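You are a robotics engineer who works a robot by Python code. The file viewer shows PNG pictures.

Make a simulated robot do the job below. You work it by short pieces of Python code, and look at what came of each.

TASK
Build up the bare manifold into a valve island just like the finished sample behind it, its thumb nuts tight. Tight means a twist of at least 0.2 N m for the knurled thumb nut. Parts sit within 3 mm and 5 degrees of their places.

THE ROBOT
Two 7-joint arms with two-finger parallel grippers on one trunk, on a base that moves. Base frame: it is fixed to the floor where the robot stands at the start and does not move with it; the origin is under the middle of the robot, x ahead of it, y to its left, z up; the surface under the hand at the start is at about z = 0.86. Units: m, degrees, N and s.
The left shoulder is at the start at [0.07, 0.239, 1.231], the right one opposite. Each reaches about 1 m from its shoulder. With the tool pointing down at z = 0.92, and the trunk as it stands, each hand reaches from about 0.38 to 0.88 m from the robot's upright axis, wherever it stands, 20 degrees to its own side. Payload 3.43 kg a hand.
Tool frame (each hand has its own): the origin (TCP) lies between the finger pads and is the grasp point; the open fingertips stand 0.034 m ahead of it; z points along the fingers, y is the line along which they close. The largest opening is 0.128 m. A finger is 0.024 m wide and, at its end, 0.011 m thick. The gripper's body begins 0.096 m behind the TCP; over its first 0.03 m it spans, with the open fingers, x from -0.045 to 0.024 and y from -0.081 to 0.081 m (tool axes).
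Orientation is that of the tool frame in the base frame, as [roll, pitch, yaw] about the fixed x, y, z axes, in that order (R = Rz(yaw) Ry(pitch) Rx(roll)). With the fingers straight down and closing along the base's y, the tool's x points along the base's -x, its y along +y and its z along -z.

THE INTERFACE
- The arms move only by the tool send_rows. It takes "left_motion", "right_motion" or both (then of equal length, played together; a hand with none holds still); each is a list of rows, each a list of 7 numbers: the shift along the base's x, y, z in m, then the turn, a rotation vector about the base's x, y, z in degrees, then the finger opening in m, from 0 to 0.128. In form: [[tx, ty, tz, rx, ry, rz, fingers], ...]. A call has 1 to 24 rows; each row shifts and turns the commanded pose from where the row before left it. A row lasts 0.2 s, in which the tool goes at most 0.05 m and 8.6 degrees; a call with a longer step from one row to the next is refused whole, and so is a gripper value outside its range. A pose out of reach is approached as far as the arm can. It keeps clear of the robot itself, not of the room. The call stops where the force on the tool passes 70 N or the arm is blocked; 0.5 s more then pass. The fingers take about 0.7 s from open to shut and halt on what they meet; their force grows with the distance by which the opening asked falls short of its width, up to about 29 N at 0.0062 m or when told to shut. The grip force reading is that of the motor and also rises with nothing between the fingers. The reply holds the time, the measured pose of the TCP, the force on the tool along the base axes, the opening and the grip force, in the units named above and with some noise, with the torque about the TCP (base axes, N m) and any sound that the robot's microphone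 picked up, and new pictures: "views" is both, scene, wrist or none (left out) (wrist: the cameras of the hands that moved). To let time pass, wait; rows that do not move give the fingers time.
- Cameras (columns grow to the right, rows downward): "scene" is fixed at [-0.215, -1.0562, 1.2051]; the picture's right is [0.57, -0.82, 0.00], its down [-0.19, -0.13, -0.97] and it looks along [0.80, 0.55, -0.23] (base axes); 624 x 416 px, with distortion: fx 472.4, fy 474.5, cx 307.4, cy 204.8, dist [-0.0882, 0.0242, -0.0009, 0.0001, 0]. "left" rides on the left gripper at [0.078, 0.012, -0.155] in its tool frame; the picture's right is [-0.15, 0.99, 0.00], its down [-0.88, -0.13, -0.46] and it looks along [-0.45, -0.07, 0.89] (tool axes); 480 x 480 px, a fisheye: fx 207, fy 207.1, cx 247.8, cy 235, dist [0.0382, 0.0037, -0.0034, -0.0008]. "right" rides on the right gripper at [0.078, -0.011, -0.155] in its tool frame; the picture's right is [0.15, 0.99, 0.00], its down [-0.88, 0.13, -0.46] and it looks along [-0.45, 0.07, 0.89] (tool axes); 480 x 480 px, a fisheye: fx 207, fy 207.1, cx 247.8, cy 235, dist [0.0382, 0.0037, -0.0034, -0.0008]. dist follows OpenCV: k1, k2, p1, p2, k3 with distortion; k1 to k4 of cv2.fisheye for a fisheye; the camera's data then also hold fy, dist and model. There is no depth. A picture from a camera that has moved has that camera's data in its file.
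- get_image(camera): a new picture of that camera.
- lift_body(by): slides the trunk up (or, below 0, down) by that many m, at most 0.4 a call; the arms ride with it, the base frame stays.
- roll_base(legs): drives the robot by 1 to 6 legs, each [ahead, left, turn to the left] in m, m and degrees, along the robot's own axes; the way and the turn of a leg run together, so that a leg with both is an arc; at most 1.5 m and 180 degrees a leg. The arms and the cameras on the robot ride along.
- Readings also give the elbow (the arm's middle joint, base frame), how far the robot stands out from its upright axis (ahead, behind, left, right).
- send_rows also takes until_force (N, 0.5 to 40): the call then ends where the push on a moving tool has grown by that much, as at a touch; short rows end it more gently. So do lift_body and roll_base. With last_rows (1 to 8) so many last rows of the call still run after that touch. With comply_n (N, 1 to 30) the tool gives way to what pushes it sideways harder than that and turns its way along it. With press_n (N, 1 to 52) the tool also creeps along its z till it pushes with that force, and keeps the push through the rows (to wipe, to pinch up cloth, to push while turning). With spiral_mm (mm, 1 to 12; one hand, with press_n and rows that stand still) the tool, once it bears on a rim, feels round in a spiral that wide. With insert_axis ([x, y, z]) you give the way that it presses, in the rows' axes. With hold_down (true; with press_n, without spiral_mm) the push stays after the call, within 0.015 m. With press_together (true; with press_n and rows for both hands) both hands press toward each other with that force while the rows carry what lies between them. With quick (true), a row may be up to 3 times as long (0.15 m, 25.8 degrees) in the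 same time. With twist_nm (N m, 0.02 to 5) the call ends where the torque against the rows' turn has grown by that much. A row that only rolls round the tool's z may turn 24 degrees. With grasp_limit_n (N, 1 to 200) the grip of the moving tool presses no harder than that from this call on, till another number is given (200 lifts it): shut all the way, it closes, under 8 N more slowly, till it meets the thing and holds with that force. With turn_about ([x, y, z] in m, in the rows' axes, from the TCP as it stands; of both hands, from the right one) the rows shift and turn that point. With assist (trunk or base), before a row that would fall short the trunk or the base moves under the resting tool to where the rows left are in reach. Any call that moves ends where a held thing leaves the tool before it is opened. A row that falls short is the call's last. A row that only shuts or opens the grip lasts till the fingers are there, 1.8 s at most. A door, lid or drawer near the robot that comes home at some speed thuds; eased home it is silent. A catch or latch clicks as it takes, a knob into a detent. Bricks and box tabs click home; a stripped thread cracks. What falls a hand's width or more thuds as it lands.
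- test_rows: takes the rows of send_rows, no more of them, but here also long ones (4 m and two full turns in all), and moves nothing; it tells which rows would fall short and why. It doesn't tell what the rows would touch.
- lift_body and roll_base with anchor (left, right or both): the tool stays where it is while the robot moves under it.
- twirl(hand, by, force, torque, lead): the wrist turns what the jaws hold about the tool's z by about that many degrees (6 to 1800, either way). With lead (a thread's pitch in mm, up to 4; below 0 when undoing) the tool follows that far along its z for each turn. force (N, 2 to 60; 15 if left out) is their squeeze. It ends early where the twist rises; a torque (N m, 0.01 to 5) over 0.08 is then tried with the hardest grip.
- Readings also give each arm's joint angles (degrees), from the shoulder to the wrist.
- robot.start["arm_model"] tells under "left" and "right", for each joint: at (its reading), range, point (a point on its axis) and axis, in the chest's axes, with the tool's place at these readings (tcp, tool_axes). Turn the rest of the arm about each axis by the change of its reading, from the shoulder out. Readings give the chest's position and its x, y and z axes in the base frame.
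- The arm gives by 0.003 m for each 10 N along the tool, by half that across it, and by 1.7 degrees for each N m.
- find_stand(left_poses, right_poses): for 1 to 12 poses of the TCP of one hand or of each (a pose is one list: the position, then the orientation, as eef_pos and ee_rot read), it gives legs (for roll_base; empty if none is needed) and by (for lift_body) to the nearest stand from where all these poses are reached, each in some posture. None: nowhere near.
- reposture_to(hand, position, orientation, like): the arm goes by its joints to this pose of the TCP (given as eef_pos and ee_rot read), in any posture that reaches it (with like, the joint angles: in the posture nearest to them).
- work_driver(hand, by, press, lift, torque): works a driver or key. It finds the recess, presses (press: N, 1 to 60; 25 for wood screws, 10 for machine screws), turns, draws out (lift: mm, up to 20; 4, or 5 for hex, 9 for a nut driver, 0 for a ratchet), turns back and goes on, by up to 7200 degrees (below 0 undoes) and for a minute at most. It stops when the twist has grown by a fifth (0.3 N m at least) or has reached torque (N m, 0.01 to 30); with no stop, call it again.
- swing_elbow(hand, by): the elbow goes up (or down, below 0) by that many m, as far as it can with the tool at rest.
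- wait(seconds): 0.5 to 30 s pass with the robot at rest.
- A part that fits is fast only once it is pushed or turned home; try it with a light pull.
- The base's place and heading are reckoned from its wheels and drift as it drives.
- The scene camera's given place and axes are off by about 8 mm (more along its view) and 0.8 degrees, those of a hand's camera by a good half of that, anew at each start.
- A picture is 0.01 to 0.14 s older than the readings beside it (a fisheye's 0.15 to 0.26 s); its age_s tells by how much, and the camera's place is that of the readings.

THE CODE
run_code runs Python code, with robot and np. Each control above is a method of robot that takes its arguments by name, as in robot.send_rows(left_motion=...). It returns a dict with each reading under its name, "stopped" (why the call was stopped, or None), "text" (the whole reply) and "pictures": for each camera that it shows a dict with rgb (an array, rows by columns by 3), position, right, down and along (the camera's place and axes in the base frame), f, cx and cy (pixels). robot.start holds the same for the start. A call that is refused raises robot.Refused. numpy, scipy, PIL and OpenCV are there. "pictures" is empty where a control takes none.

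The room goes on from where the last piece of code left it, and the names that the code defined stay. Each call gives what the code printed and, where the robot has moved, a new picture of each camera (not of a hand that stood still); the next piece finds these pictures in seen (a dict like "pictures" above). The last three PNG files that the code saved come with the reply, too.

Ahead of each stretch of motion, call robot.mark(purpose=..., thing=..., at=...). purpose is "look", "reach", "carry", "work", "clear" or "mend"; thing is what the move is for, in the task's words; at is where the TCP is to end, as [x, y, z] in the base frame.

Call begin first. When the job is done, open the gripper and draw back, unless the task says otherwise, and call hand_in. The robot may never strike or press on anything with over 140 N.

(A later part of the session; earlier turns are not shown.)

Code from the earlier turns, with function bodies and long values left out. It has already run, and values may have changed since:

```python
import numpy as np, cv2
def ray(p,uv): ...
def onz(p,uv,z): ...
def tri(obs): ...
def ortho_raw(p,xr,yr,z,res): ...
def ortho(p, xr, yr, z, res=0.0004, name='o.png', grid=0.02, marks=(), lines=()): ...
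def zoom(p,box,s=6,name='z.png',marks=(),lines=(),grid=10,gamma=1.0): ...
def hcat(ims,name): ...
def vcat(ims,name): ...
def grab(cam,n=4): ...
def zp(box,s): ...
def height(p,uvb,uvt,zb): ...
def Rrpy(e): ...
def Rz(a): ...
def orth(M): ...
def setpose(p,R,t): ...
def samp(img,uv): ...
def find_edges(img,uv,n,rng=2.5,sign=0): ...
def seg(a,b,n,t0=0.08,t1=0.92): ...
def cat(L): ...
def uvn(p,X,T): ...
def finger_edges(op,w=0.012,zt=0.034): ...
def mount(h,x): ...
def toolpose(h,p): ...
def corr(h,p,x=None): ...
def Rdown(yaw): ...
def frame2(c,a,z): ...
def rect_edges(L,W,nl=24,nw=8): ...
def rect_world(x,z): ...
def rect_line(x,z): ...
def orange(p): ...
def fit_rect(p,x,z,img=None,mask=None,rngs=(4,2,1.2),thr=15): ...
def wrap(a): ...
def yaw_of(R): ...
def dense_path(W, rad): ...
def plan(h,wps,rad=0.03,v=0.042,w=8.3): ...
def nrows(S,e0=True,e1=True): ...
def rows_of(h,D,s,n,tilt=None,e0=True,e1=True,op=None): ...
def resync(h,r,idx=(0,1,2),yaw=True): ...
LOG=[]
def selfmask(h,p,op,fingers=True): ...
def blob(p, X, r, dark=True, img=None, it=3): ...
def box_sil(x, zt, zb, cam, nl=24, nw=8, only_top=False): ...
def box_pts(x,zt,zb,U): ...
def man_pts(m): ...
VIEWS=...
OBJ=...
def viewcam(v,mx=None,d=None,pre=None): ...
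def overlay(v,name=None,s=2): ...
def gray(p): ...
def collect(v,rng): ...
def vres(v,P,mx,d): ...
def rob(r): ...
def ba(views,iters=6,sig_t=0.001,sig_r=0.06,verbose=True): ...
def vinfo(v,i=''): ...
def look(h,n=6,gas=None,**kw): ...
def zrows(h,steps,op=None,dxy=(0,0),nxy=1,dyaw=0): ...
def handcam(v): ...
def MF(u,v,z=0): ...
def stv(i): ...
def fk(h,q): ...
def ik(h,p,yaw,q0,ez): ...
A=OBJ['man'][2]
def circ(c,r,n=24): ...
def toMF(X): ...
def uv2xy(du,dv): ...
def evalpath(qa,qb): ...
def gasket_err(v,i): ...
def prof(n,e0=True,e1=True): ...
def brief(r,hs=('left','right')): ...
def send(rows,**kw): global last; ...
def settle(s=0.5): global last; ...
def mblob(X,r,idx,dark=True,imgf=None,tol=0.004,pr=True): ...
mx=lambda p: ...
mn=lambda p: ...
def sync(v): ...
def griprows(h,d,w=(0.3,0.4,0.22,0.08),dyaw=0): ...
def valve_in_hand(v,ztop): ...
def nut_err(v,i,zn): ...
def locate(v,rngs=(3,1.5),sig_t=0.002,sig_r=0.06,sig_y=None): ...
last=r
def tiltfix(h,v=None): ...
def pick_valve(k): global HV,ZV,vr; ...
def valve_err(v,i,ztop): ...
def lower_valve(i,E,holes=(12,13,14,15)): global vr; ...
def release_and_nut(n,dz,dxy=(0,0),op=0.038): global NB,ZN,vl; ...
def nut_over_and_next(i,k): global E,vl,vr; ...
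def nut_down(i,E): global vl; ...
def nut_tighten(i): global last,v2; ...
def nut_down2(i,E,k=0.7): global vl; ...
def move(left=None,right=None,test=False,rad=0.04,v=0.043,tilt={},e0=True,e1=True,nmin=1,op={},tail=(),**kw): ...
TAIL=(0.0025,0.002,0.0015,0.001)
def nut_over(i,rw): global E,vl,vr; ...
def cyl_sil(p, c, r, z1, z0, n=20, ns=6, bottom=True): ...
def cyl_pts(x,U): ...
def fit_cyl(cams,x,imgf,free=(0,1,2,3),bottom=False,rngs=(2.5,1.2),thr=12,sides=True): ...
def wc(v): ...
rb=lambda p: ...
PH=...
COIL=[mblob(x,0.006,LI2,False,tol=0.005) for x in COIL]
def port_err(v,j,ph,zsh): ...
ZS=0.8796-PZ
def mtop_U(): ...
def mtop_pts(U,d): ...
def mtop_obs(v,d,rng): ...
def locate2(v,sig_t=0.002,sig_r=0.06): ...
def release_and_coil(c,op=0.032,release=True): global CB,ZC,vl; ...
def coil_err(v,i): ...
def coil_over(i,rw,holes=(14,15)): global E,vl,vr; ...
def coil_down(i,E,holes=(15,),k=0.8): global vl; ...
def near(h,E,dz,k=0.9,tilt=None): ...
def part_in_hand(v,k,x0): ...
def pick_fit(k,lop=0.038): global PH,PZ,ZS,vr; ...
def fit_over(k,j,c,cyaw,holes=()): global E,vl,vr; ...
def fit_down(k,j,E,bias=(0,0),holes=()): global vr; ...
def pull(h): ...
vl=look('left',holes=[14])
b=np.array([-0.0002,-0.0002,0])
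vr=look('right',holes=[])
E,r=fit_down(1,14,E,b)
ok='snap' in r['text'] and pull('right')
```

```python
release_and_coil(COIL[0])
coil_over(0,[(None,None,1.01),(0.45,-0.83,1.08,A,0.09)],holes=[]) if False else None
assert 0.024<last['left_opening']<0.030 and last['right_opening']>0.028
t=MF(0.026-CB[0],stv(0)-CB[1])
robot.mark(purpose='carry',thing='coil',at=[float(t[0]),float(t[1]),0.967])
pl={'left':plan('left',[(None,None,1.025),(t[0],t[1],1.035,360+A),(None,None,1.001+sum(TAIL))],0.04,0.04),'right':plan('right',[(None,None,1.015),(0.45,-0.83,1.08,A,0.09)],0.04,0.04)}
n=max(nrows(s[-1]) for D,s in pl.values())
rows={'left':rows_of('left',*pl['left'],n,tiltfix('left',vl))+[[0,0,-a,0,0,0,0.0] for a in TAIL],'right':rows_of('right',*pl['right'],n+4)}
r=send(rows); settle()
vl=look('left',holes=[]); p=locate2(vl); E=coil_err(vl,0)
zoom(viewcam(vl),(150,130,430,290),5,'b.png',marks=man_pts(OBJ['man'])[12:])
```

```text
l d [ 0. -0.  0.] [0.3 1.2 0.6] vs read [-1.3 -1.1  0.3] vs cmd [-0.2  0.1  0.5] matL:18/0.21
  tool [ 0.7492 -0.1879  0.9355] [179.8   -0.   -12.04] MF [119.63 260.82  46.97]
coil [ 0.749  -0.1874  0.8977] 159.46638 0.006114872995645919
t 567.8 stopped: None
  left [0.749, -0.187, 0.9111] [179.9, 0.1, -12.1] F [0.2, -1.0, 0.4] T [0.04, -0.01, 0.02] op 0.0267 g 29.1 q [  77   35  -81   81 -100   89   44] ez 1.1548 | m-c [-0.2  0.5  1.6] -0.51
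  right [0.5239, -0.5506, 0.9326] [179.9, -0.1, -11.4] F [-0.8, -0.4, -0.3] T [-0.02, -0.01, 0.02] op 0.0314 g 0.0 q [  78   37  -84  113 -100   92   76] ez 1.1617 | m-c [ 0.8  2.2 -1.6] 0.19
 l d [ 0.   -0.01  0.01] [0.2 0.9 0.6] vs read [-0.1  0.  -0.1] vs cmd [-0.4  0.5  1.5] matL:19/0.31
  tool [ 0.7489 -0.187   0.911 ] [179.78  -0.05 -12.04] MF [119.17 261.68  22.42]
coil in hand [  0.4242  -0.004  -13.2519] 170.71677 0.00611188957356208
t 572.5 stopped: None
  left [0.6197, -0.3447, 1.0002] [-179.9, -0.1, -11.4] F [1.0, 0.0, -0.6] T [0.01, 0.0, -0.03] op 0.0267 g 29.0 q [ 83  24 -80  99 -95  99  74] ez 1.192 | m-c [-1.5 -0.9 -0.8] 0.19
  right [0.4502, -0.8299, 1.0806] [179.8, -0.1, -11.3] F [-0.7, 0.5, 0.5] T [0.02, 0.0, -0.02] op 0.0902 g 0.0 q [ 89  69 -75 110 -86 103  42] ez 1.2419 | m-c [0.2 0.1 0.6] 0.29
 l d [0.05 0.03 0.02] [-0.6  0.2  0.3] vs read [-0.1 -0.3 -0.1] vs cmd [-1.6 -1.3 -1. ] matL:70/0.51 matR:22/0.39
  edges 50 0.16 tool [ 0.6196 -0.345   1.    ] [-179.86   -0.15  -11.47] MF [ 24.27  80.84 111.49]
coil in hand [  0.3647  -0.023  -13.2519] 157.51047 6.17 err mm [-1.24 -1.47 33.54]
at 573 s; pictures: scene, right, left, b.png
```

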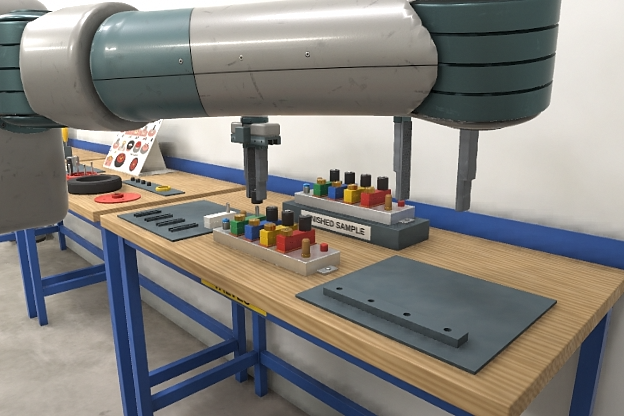

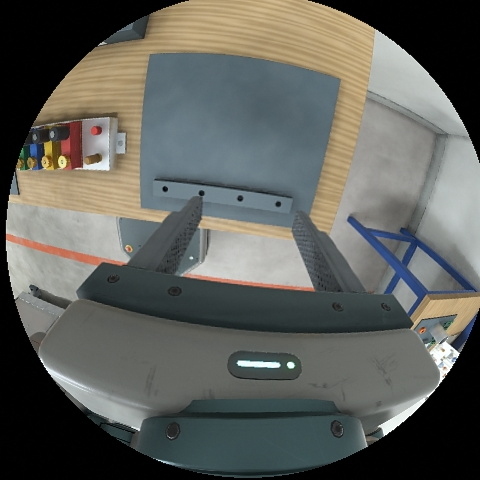

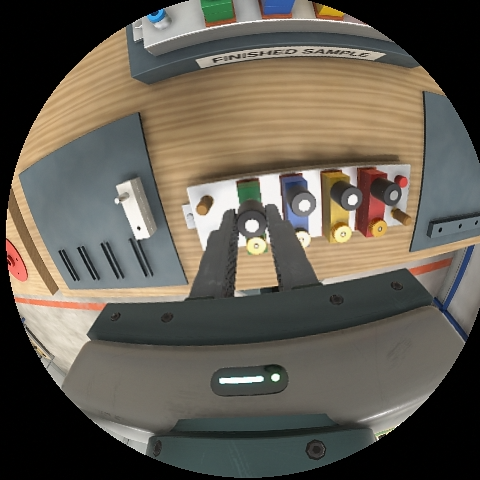

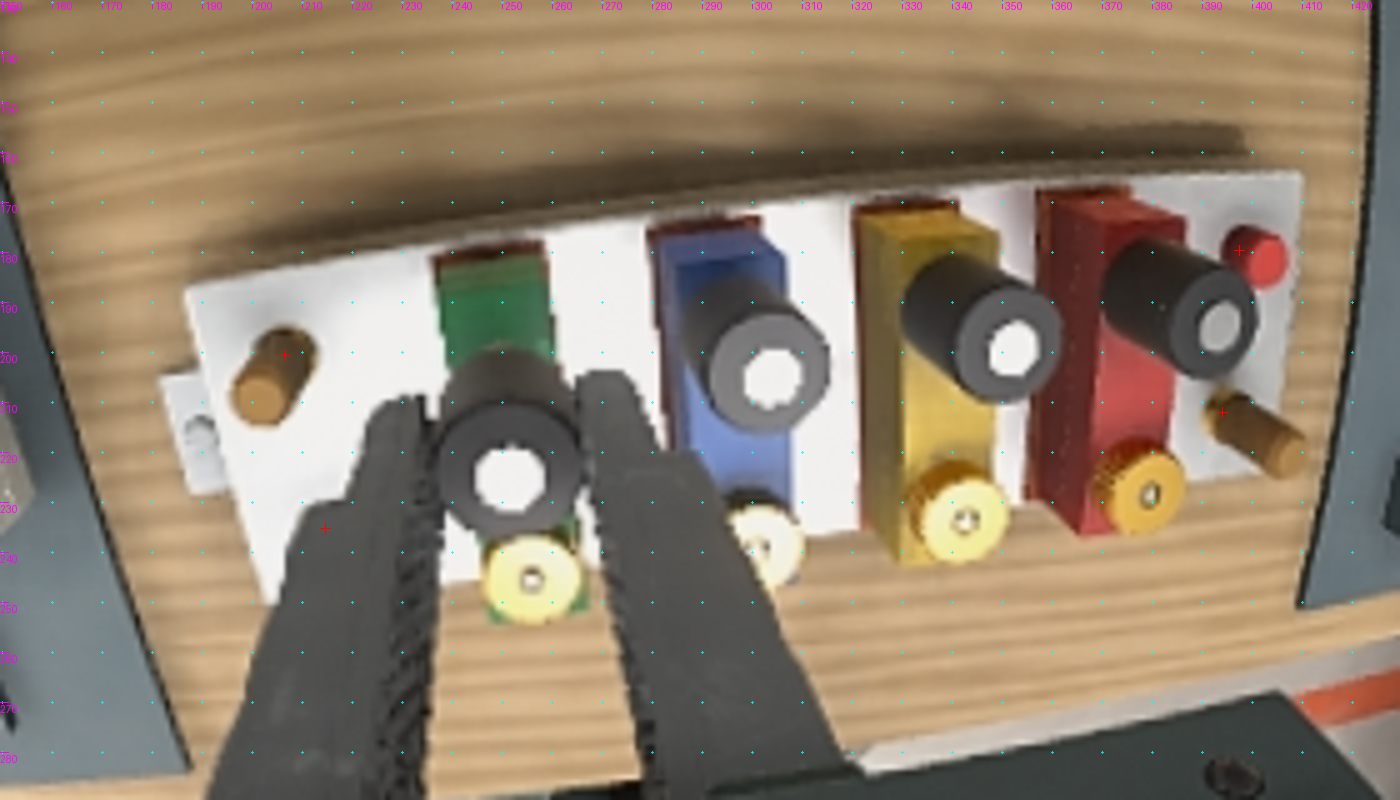

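```python
b=np.array([-0.0003,-0.0001,0])
near('left',E-b-[0,0.0002,0],0.0055,k=0.85,tilt=(-0.25,0.15))
vl=look('left',holes=[]); p=locate2(vl); E=coil_err(vl,0)
ok=False
if np.hypot(*(E-b)[:2])<0.0013:
    E,r=coil_down(0,E-b,holes=[])
    if 'snap' in r['text']: ok=pull('left')
print(ok)
```

```text
t 574.1 stopped: None
  left [0.6221, -0.3459, 0.9961] [-179.8, -0.1, -11.4] F [0.7, -0.2, -0.3] T [0.0, -0.02, 0.03] op 0.0267 g 29.2 q [ 83  24 -80  98 -96  98  73] ez 1.1886 | m-c [-0.1 -3.3  0.6] 0.19
 l d [ 0.    0.03 -0.01] [-0.2 -0.1  0.5] vs read [-0.4  0.7 -0.7] vs cmd [-0.5 -2.7 -0.2] matL:70/0.45 matR:21/0.58
  edges 50 0.16 tool [ 0.6218 -0.3453  0.9953] [-179.85   -0.1   -11.47] MF [ 26.47  81.01 106.82]
coil in hand [  0.3635  -0.0253 -13.2519] 157.94267 6.16 err mm [ 0.92 -1.29 28.87]
False
at 575 s; pictures: scene, left
```

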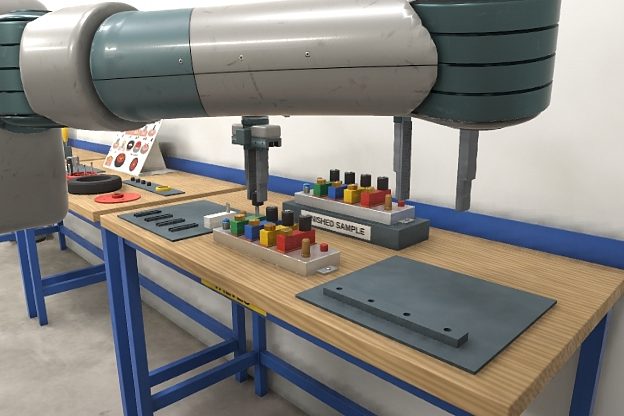

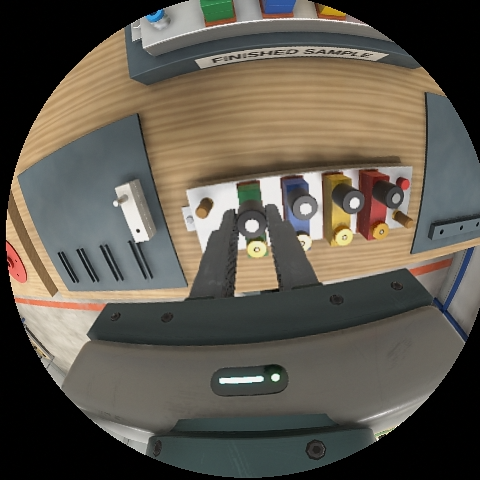

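```python
E,r=coil_down(0,E-b,holes=[],k=0.75)
ok='snap' in r['text'] and pull('left'); print(ok)
```

```text
t 579.1 stopped: stopped in row 20 (left hand): the force on the tool changed by as much as was asked; the commanded pose now lies on the row's line, as far along as the tool got
  >> heard: snap
  left [0.6194, -0.344, 0.967] [179.8, 0.3, -11.5] F [-2.7, -1.4, -0.2] T [-0.09, 0.01, 0.0] op 0.0267 g 28.9 q [ 80  24 -81  98 -98  96  73] ez 1.172 | m-c [-2.1 -2.4 10.4] 0.09
 l d [-0.03  0.06  0.01] [ 0.2 -0.3  0.6] vs read [ 0.8 -0.1  0.3] vs cmd [-1.3 -2.5  0.3] matL:43/0.53 matR:17/0.40
  edges 46 0.13 tool [ 0.6202 -0.3441  0.9673] [179.86   0.09 -11.55] MF [24.71 81.89 78.76]
coil in hand [  0.3622  -0.0169 -13.2519] 165.39227 6.16 err mm [-1.   -0.64  0.81]
t 579.8 stopped: None
  left [0.6194, -0.344, 0.967] [179.8, 0.3, -11.5] F [-3.0, -1.4, -1.6] T [-0.08, -0.04, -0.02] op 0.0267 g 29.1 q [ 80  24 -81  98 -98  96  73] ez 1.1711 | m-c [-2.1 -2.4 -1.7] 0.09
pull: mean force [-2.93, -2.05, -1.94] rose 0.0
True
at 580 s; pictures: scene, left, a.png
```

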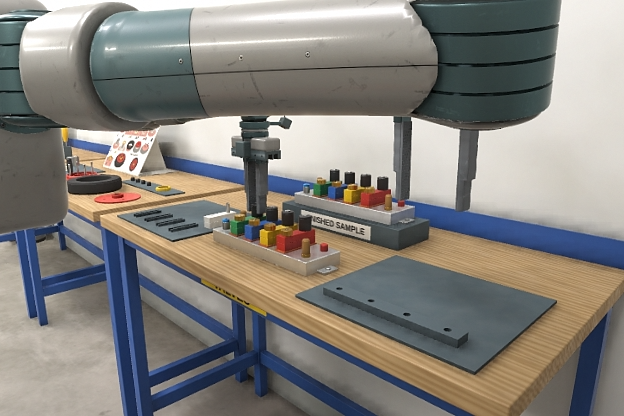

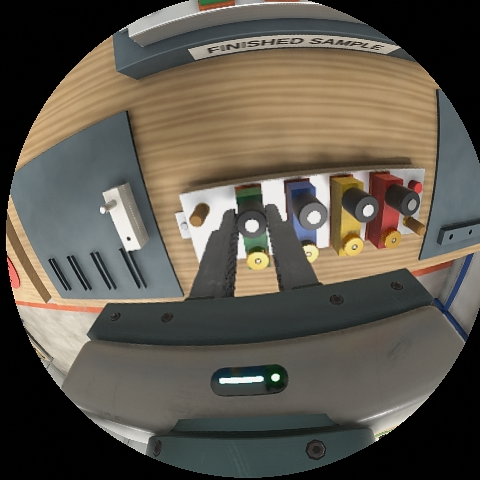

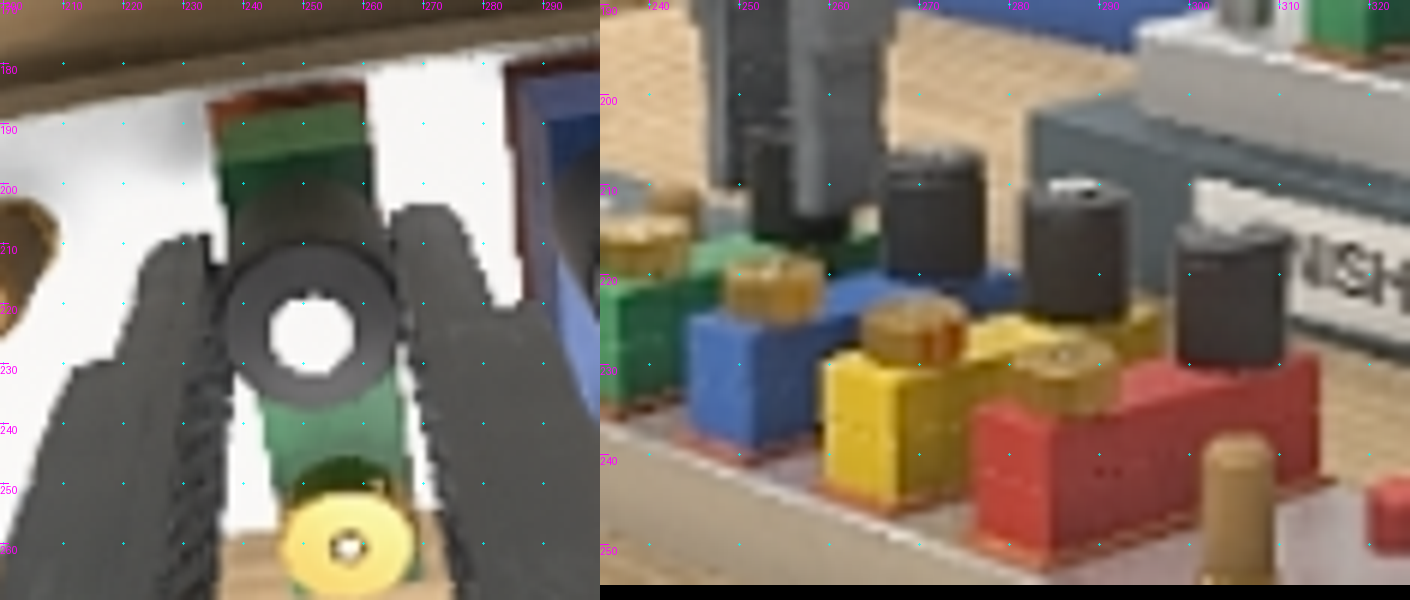

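```python
robot.mark(purpose='clear',thing='coil',at=[0.622,-0.344,1.14])
r=send({'left':[[0,0,0,0,0,0,0.038]]})
r=move(left=[(None,None,1.05),(None,None,1.14,None,0.128)],rad=0.01,v=0.035)
settle()
vl=look('left',holes=[]); p=locate2(vl)
zoom(p,(130,20,430,260),4,'a.png',grid=0)
SF=grab('scene',4); zoom(SF,(195,160,435,285),6,'b.png',grid=0)
```

```text
t 580.9 stopped: None
  left [0.6229, -0.3431, 0.9681] [179.8, 0.3, -11.4] F [0.0, -1.3, -0.1] T [0.01, -0.06, -0.01] op 0.0376 g 0.1 q [ 80  24 -81  98 -98  96  73] ez 1.1754 | m-c [ 1.4 -1.5 -0.6] 0.19
t 583.0 stopped: None
  left [0.6219, -0.3408, 1.1405] [180.0, 0.0, -11.4] F [0.3, 0.0, -0.6] T [-0.04, 0.03, -0.01] op 0.1279 g 0.0 q [100  23 -83  95 -80 100  72] ez 1.312 | m-c [0.4 0.8 0.5] 0.19
 l d [0.05 0.06 0.06] [-0.6 -2.   0.5] vs read [-0.5 -2.9 -0.2] vs cmd [-0.2 -2.   0.5] matL:57/0.60 matR:54/0.40
  edges 62 0.15 tool [ 0.6213 -0.3435  1.1405] [179.99  -0.12 -11.51] MF [ 25.7   82.64 251.99]
at 583 s; pictures: scene, left, a.png, b.png
```

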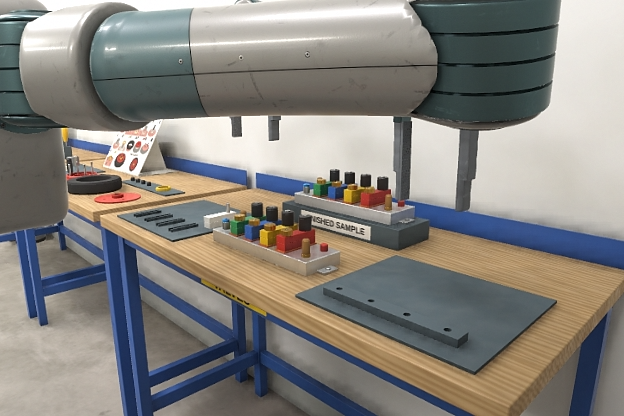

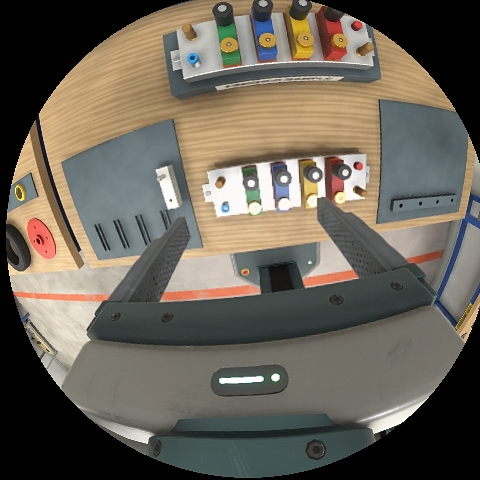

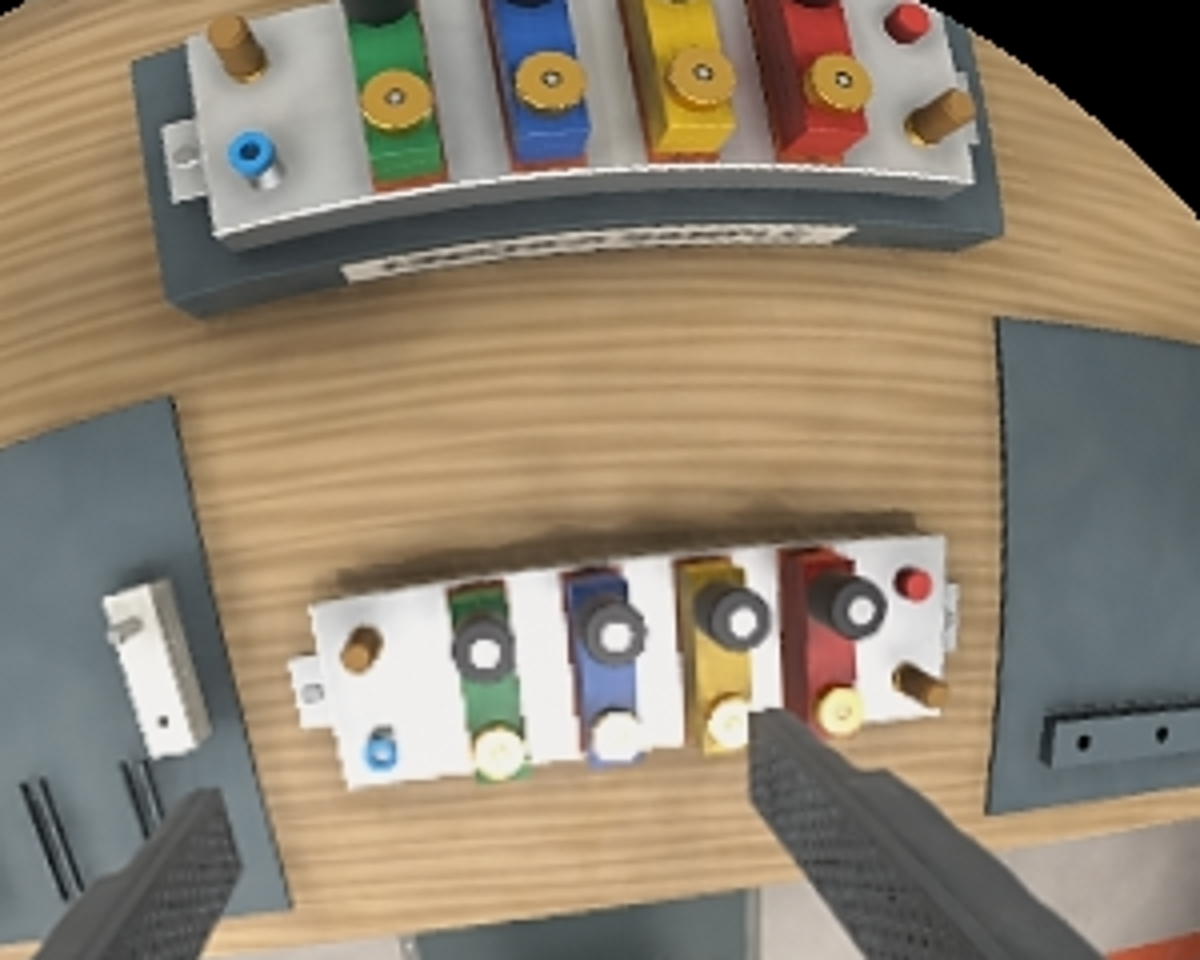

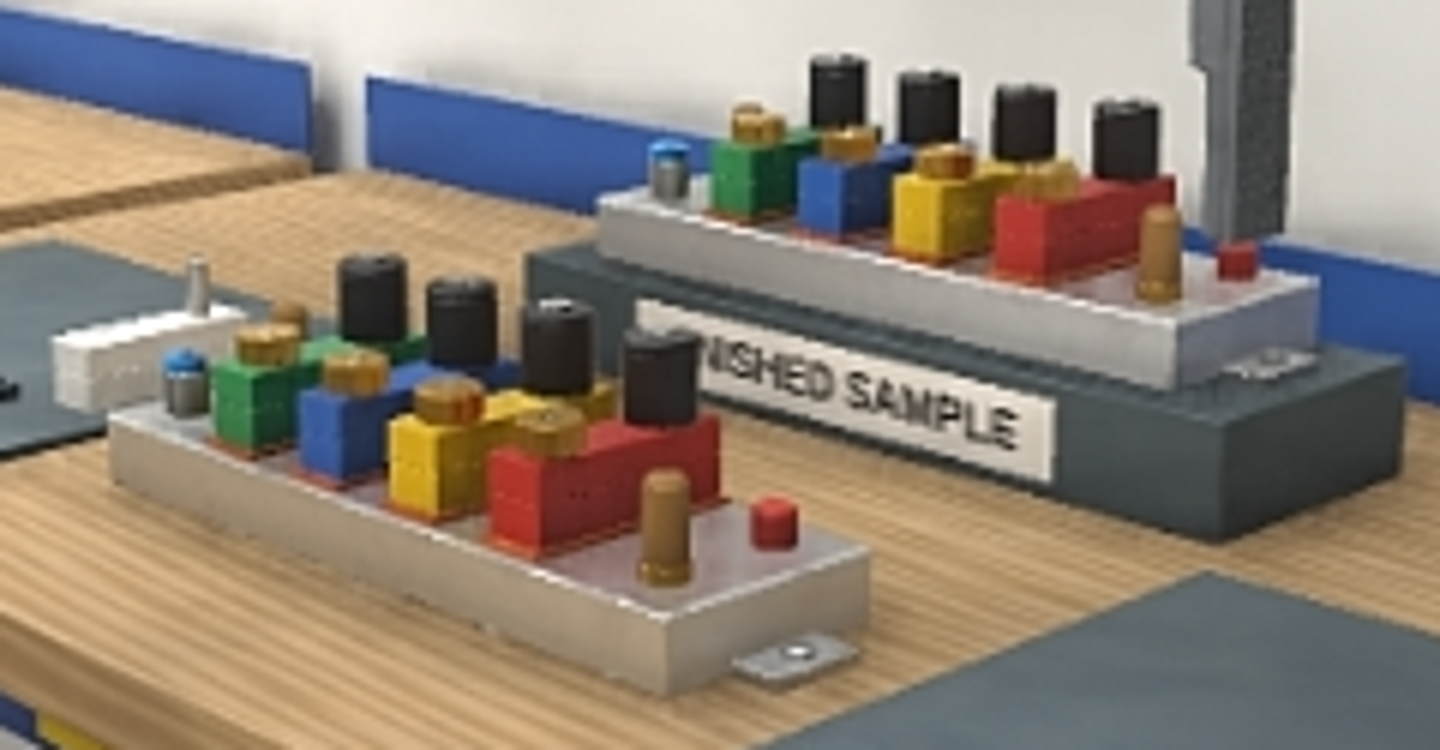

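```python
N=len(VIEWS); late=[i for i in range(N-22,N) if VIEWS[i].get('O') and abs(toMF(viewcam(VIEWS[i])['tool'][1])[1])<0.16]
for s_ in range(1,4):
    X=mblob(MF(0.026,stv(s_),0.0652),0.006,late,False,pr=False); print('coil',s_,((toMF(X)-[0.026,stv(s_),0])*1000).round(1))
parts=[((0.026,stv(i),0.0633),0.0137) for i in range(4)]+[((-0.026,stv(i),0.044),0.012) for i in range(4)]+[((0.026,0.1397,0.0338),0.0065),((-0.026,-0.1397,0.0338),0.0065),((-0.026,0.1397,0.024),0.0082),((0.026,-0.1397,0.013),0.008)]
pl_=viewcam(VIEWS[-1]); p2=viewcam(VIEWS[2])
Xs,res=tri([(pl_,np.array([130+252/4-.5,20+152/4-.5])),(p2,np.array([175+1094/7-.5,225+218/7-.5]))]); print('sample fitting top',toMF(Xs),res)
Xc,res=tri([(pl_,np.array([130+214/4-.5,20+236/4-.5])),(p2,np.array([175+1098/7-.5,225+103/7-.5]))]); print('sample corner',toMF(Xc),res)
off=np.array([toMF(Xs)[0]+0.026,toMF(Xs)[1]-0.1397,toMF(Xs)[2]-0.024]); print('offset',off)
Ls=[circ(MF(*(np.array(c)+o)),r_) for c,r_ in parts for o in (0*off,off)]
vcat([zoom(pl_,(165,0,395,95),6,None,lines=Ls,grid=0),zoom(pl_,(165,140,395,225),6,None,lines=Ls,grid=0)],'a.png')
W0=blob(viewcam(VIEWS[33]),[0.637,-0.172,0.895],0.003); W1=blob(pl_,W0[0],0.003); print('white valve hole then/now',W0[0],W1[0])
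print([l for a,b_,c in LOG for l in a['text'].split('\n') if l.startswith('heard')])
```

```text
coil 1 [-0.3 -0.7 67.4]
coil 2 [-0.1  0.3 67.1]
coil 3 [ 0.4  0.5 67. ]
sample fitting top [0.241  0.1377 0.0767] [array([-0.3,  0.4]), array([-0.2,  0.2])]
sample corner [0.2347 0.1668 0.0158] [array([ 2.4, -2.3]), array([ 2.1, -1.5])]
offset [ 0.267  -0.002   0.0527]
white valve hole then/now [ 0.6362 -0.1738  0.895 ] [ 0.6358 -0.1747  0.895 ]
['heard: snap', 'heard: snap', 'heard: snap', 'heard: snap', 'heard: snap', 'heard: snap', 'heard: snap', 'heard: snap']
at 583 s; pictures: a.png
```

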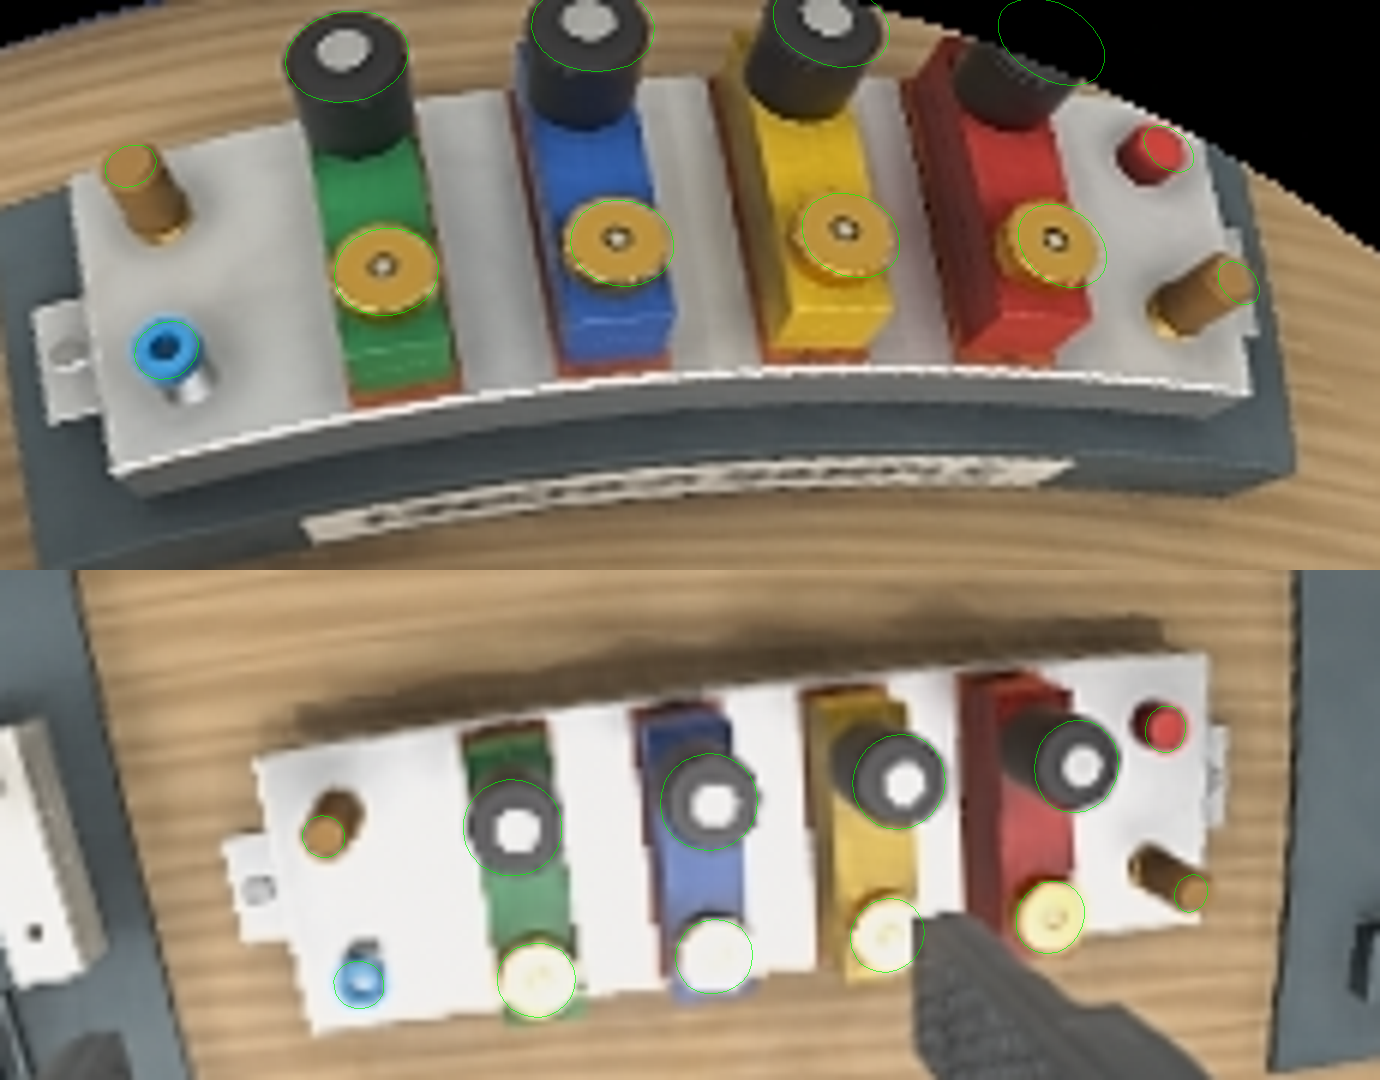

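Request:
hand_in()

```text
Handed in.
```

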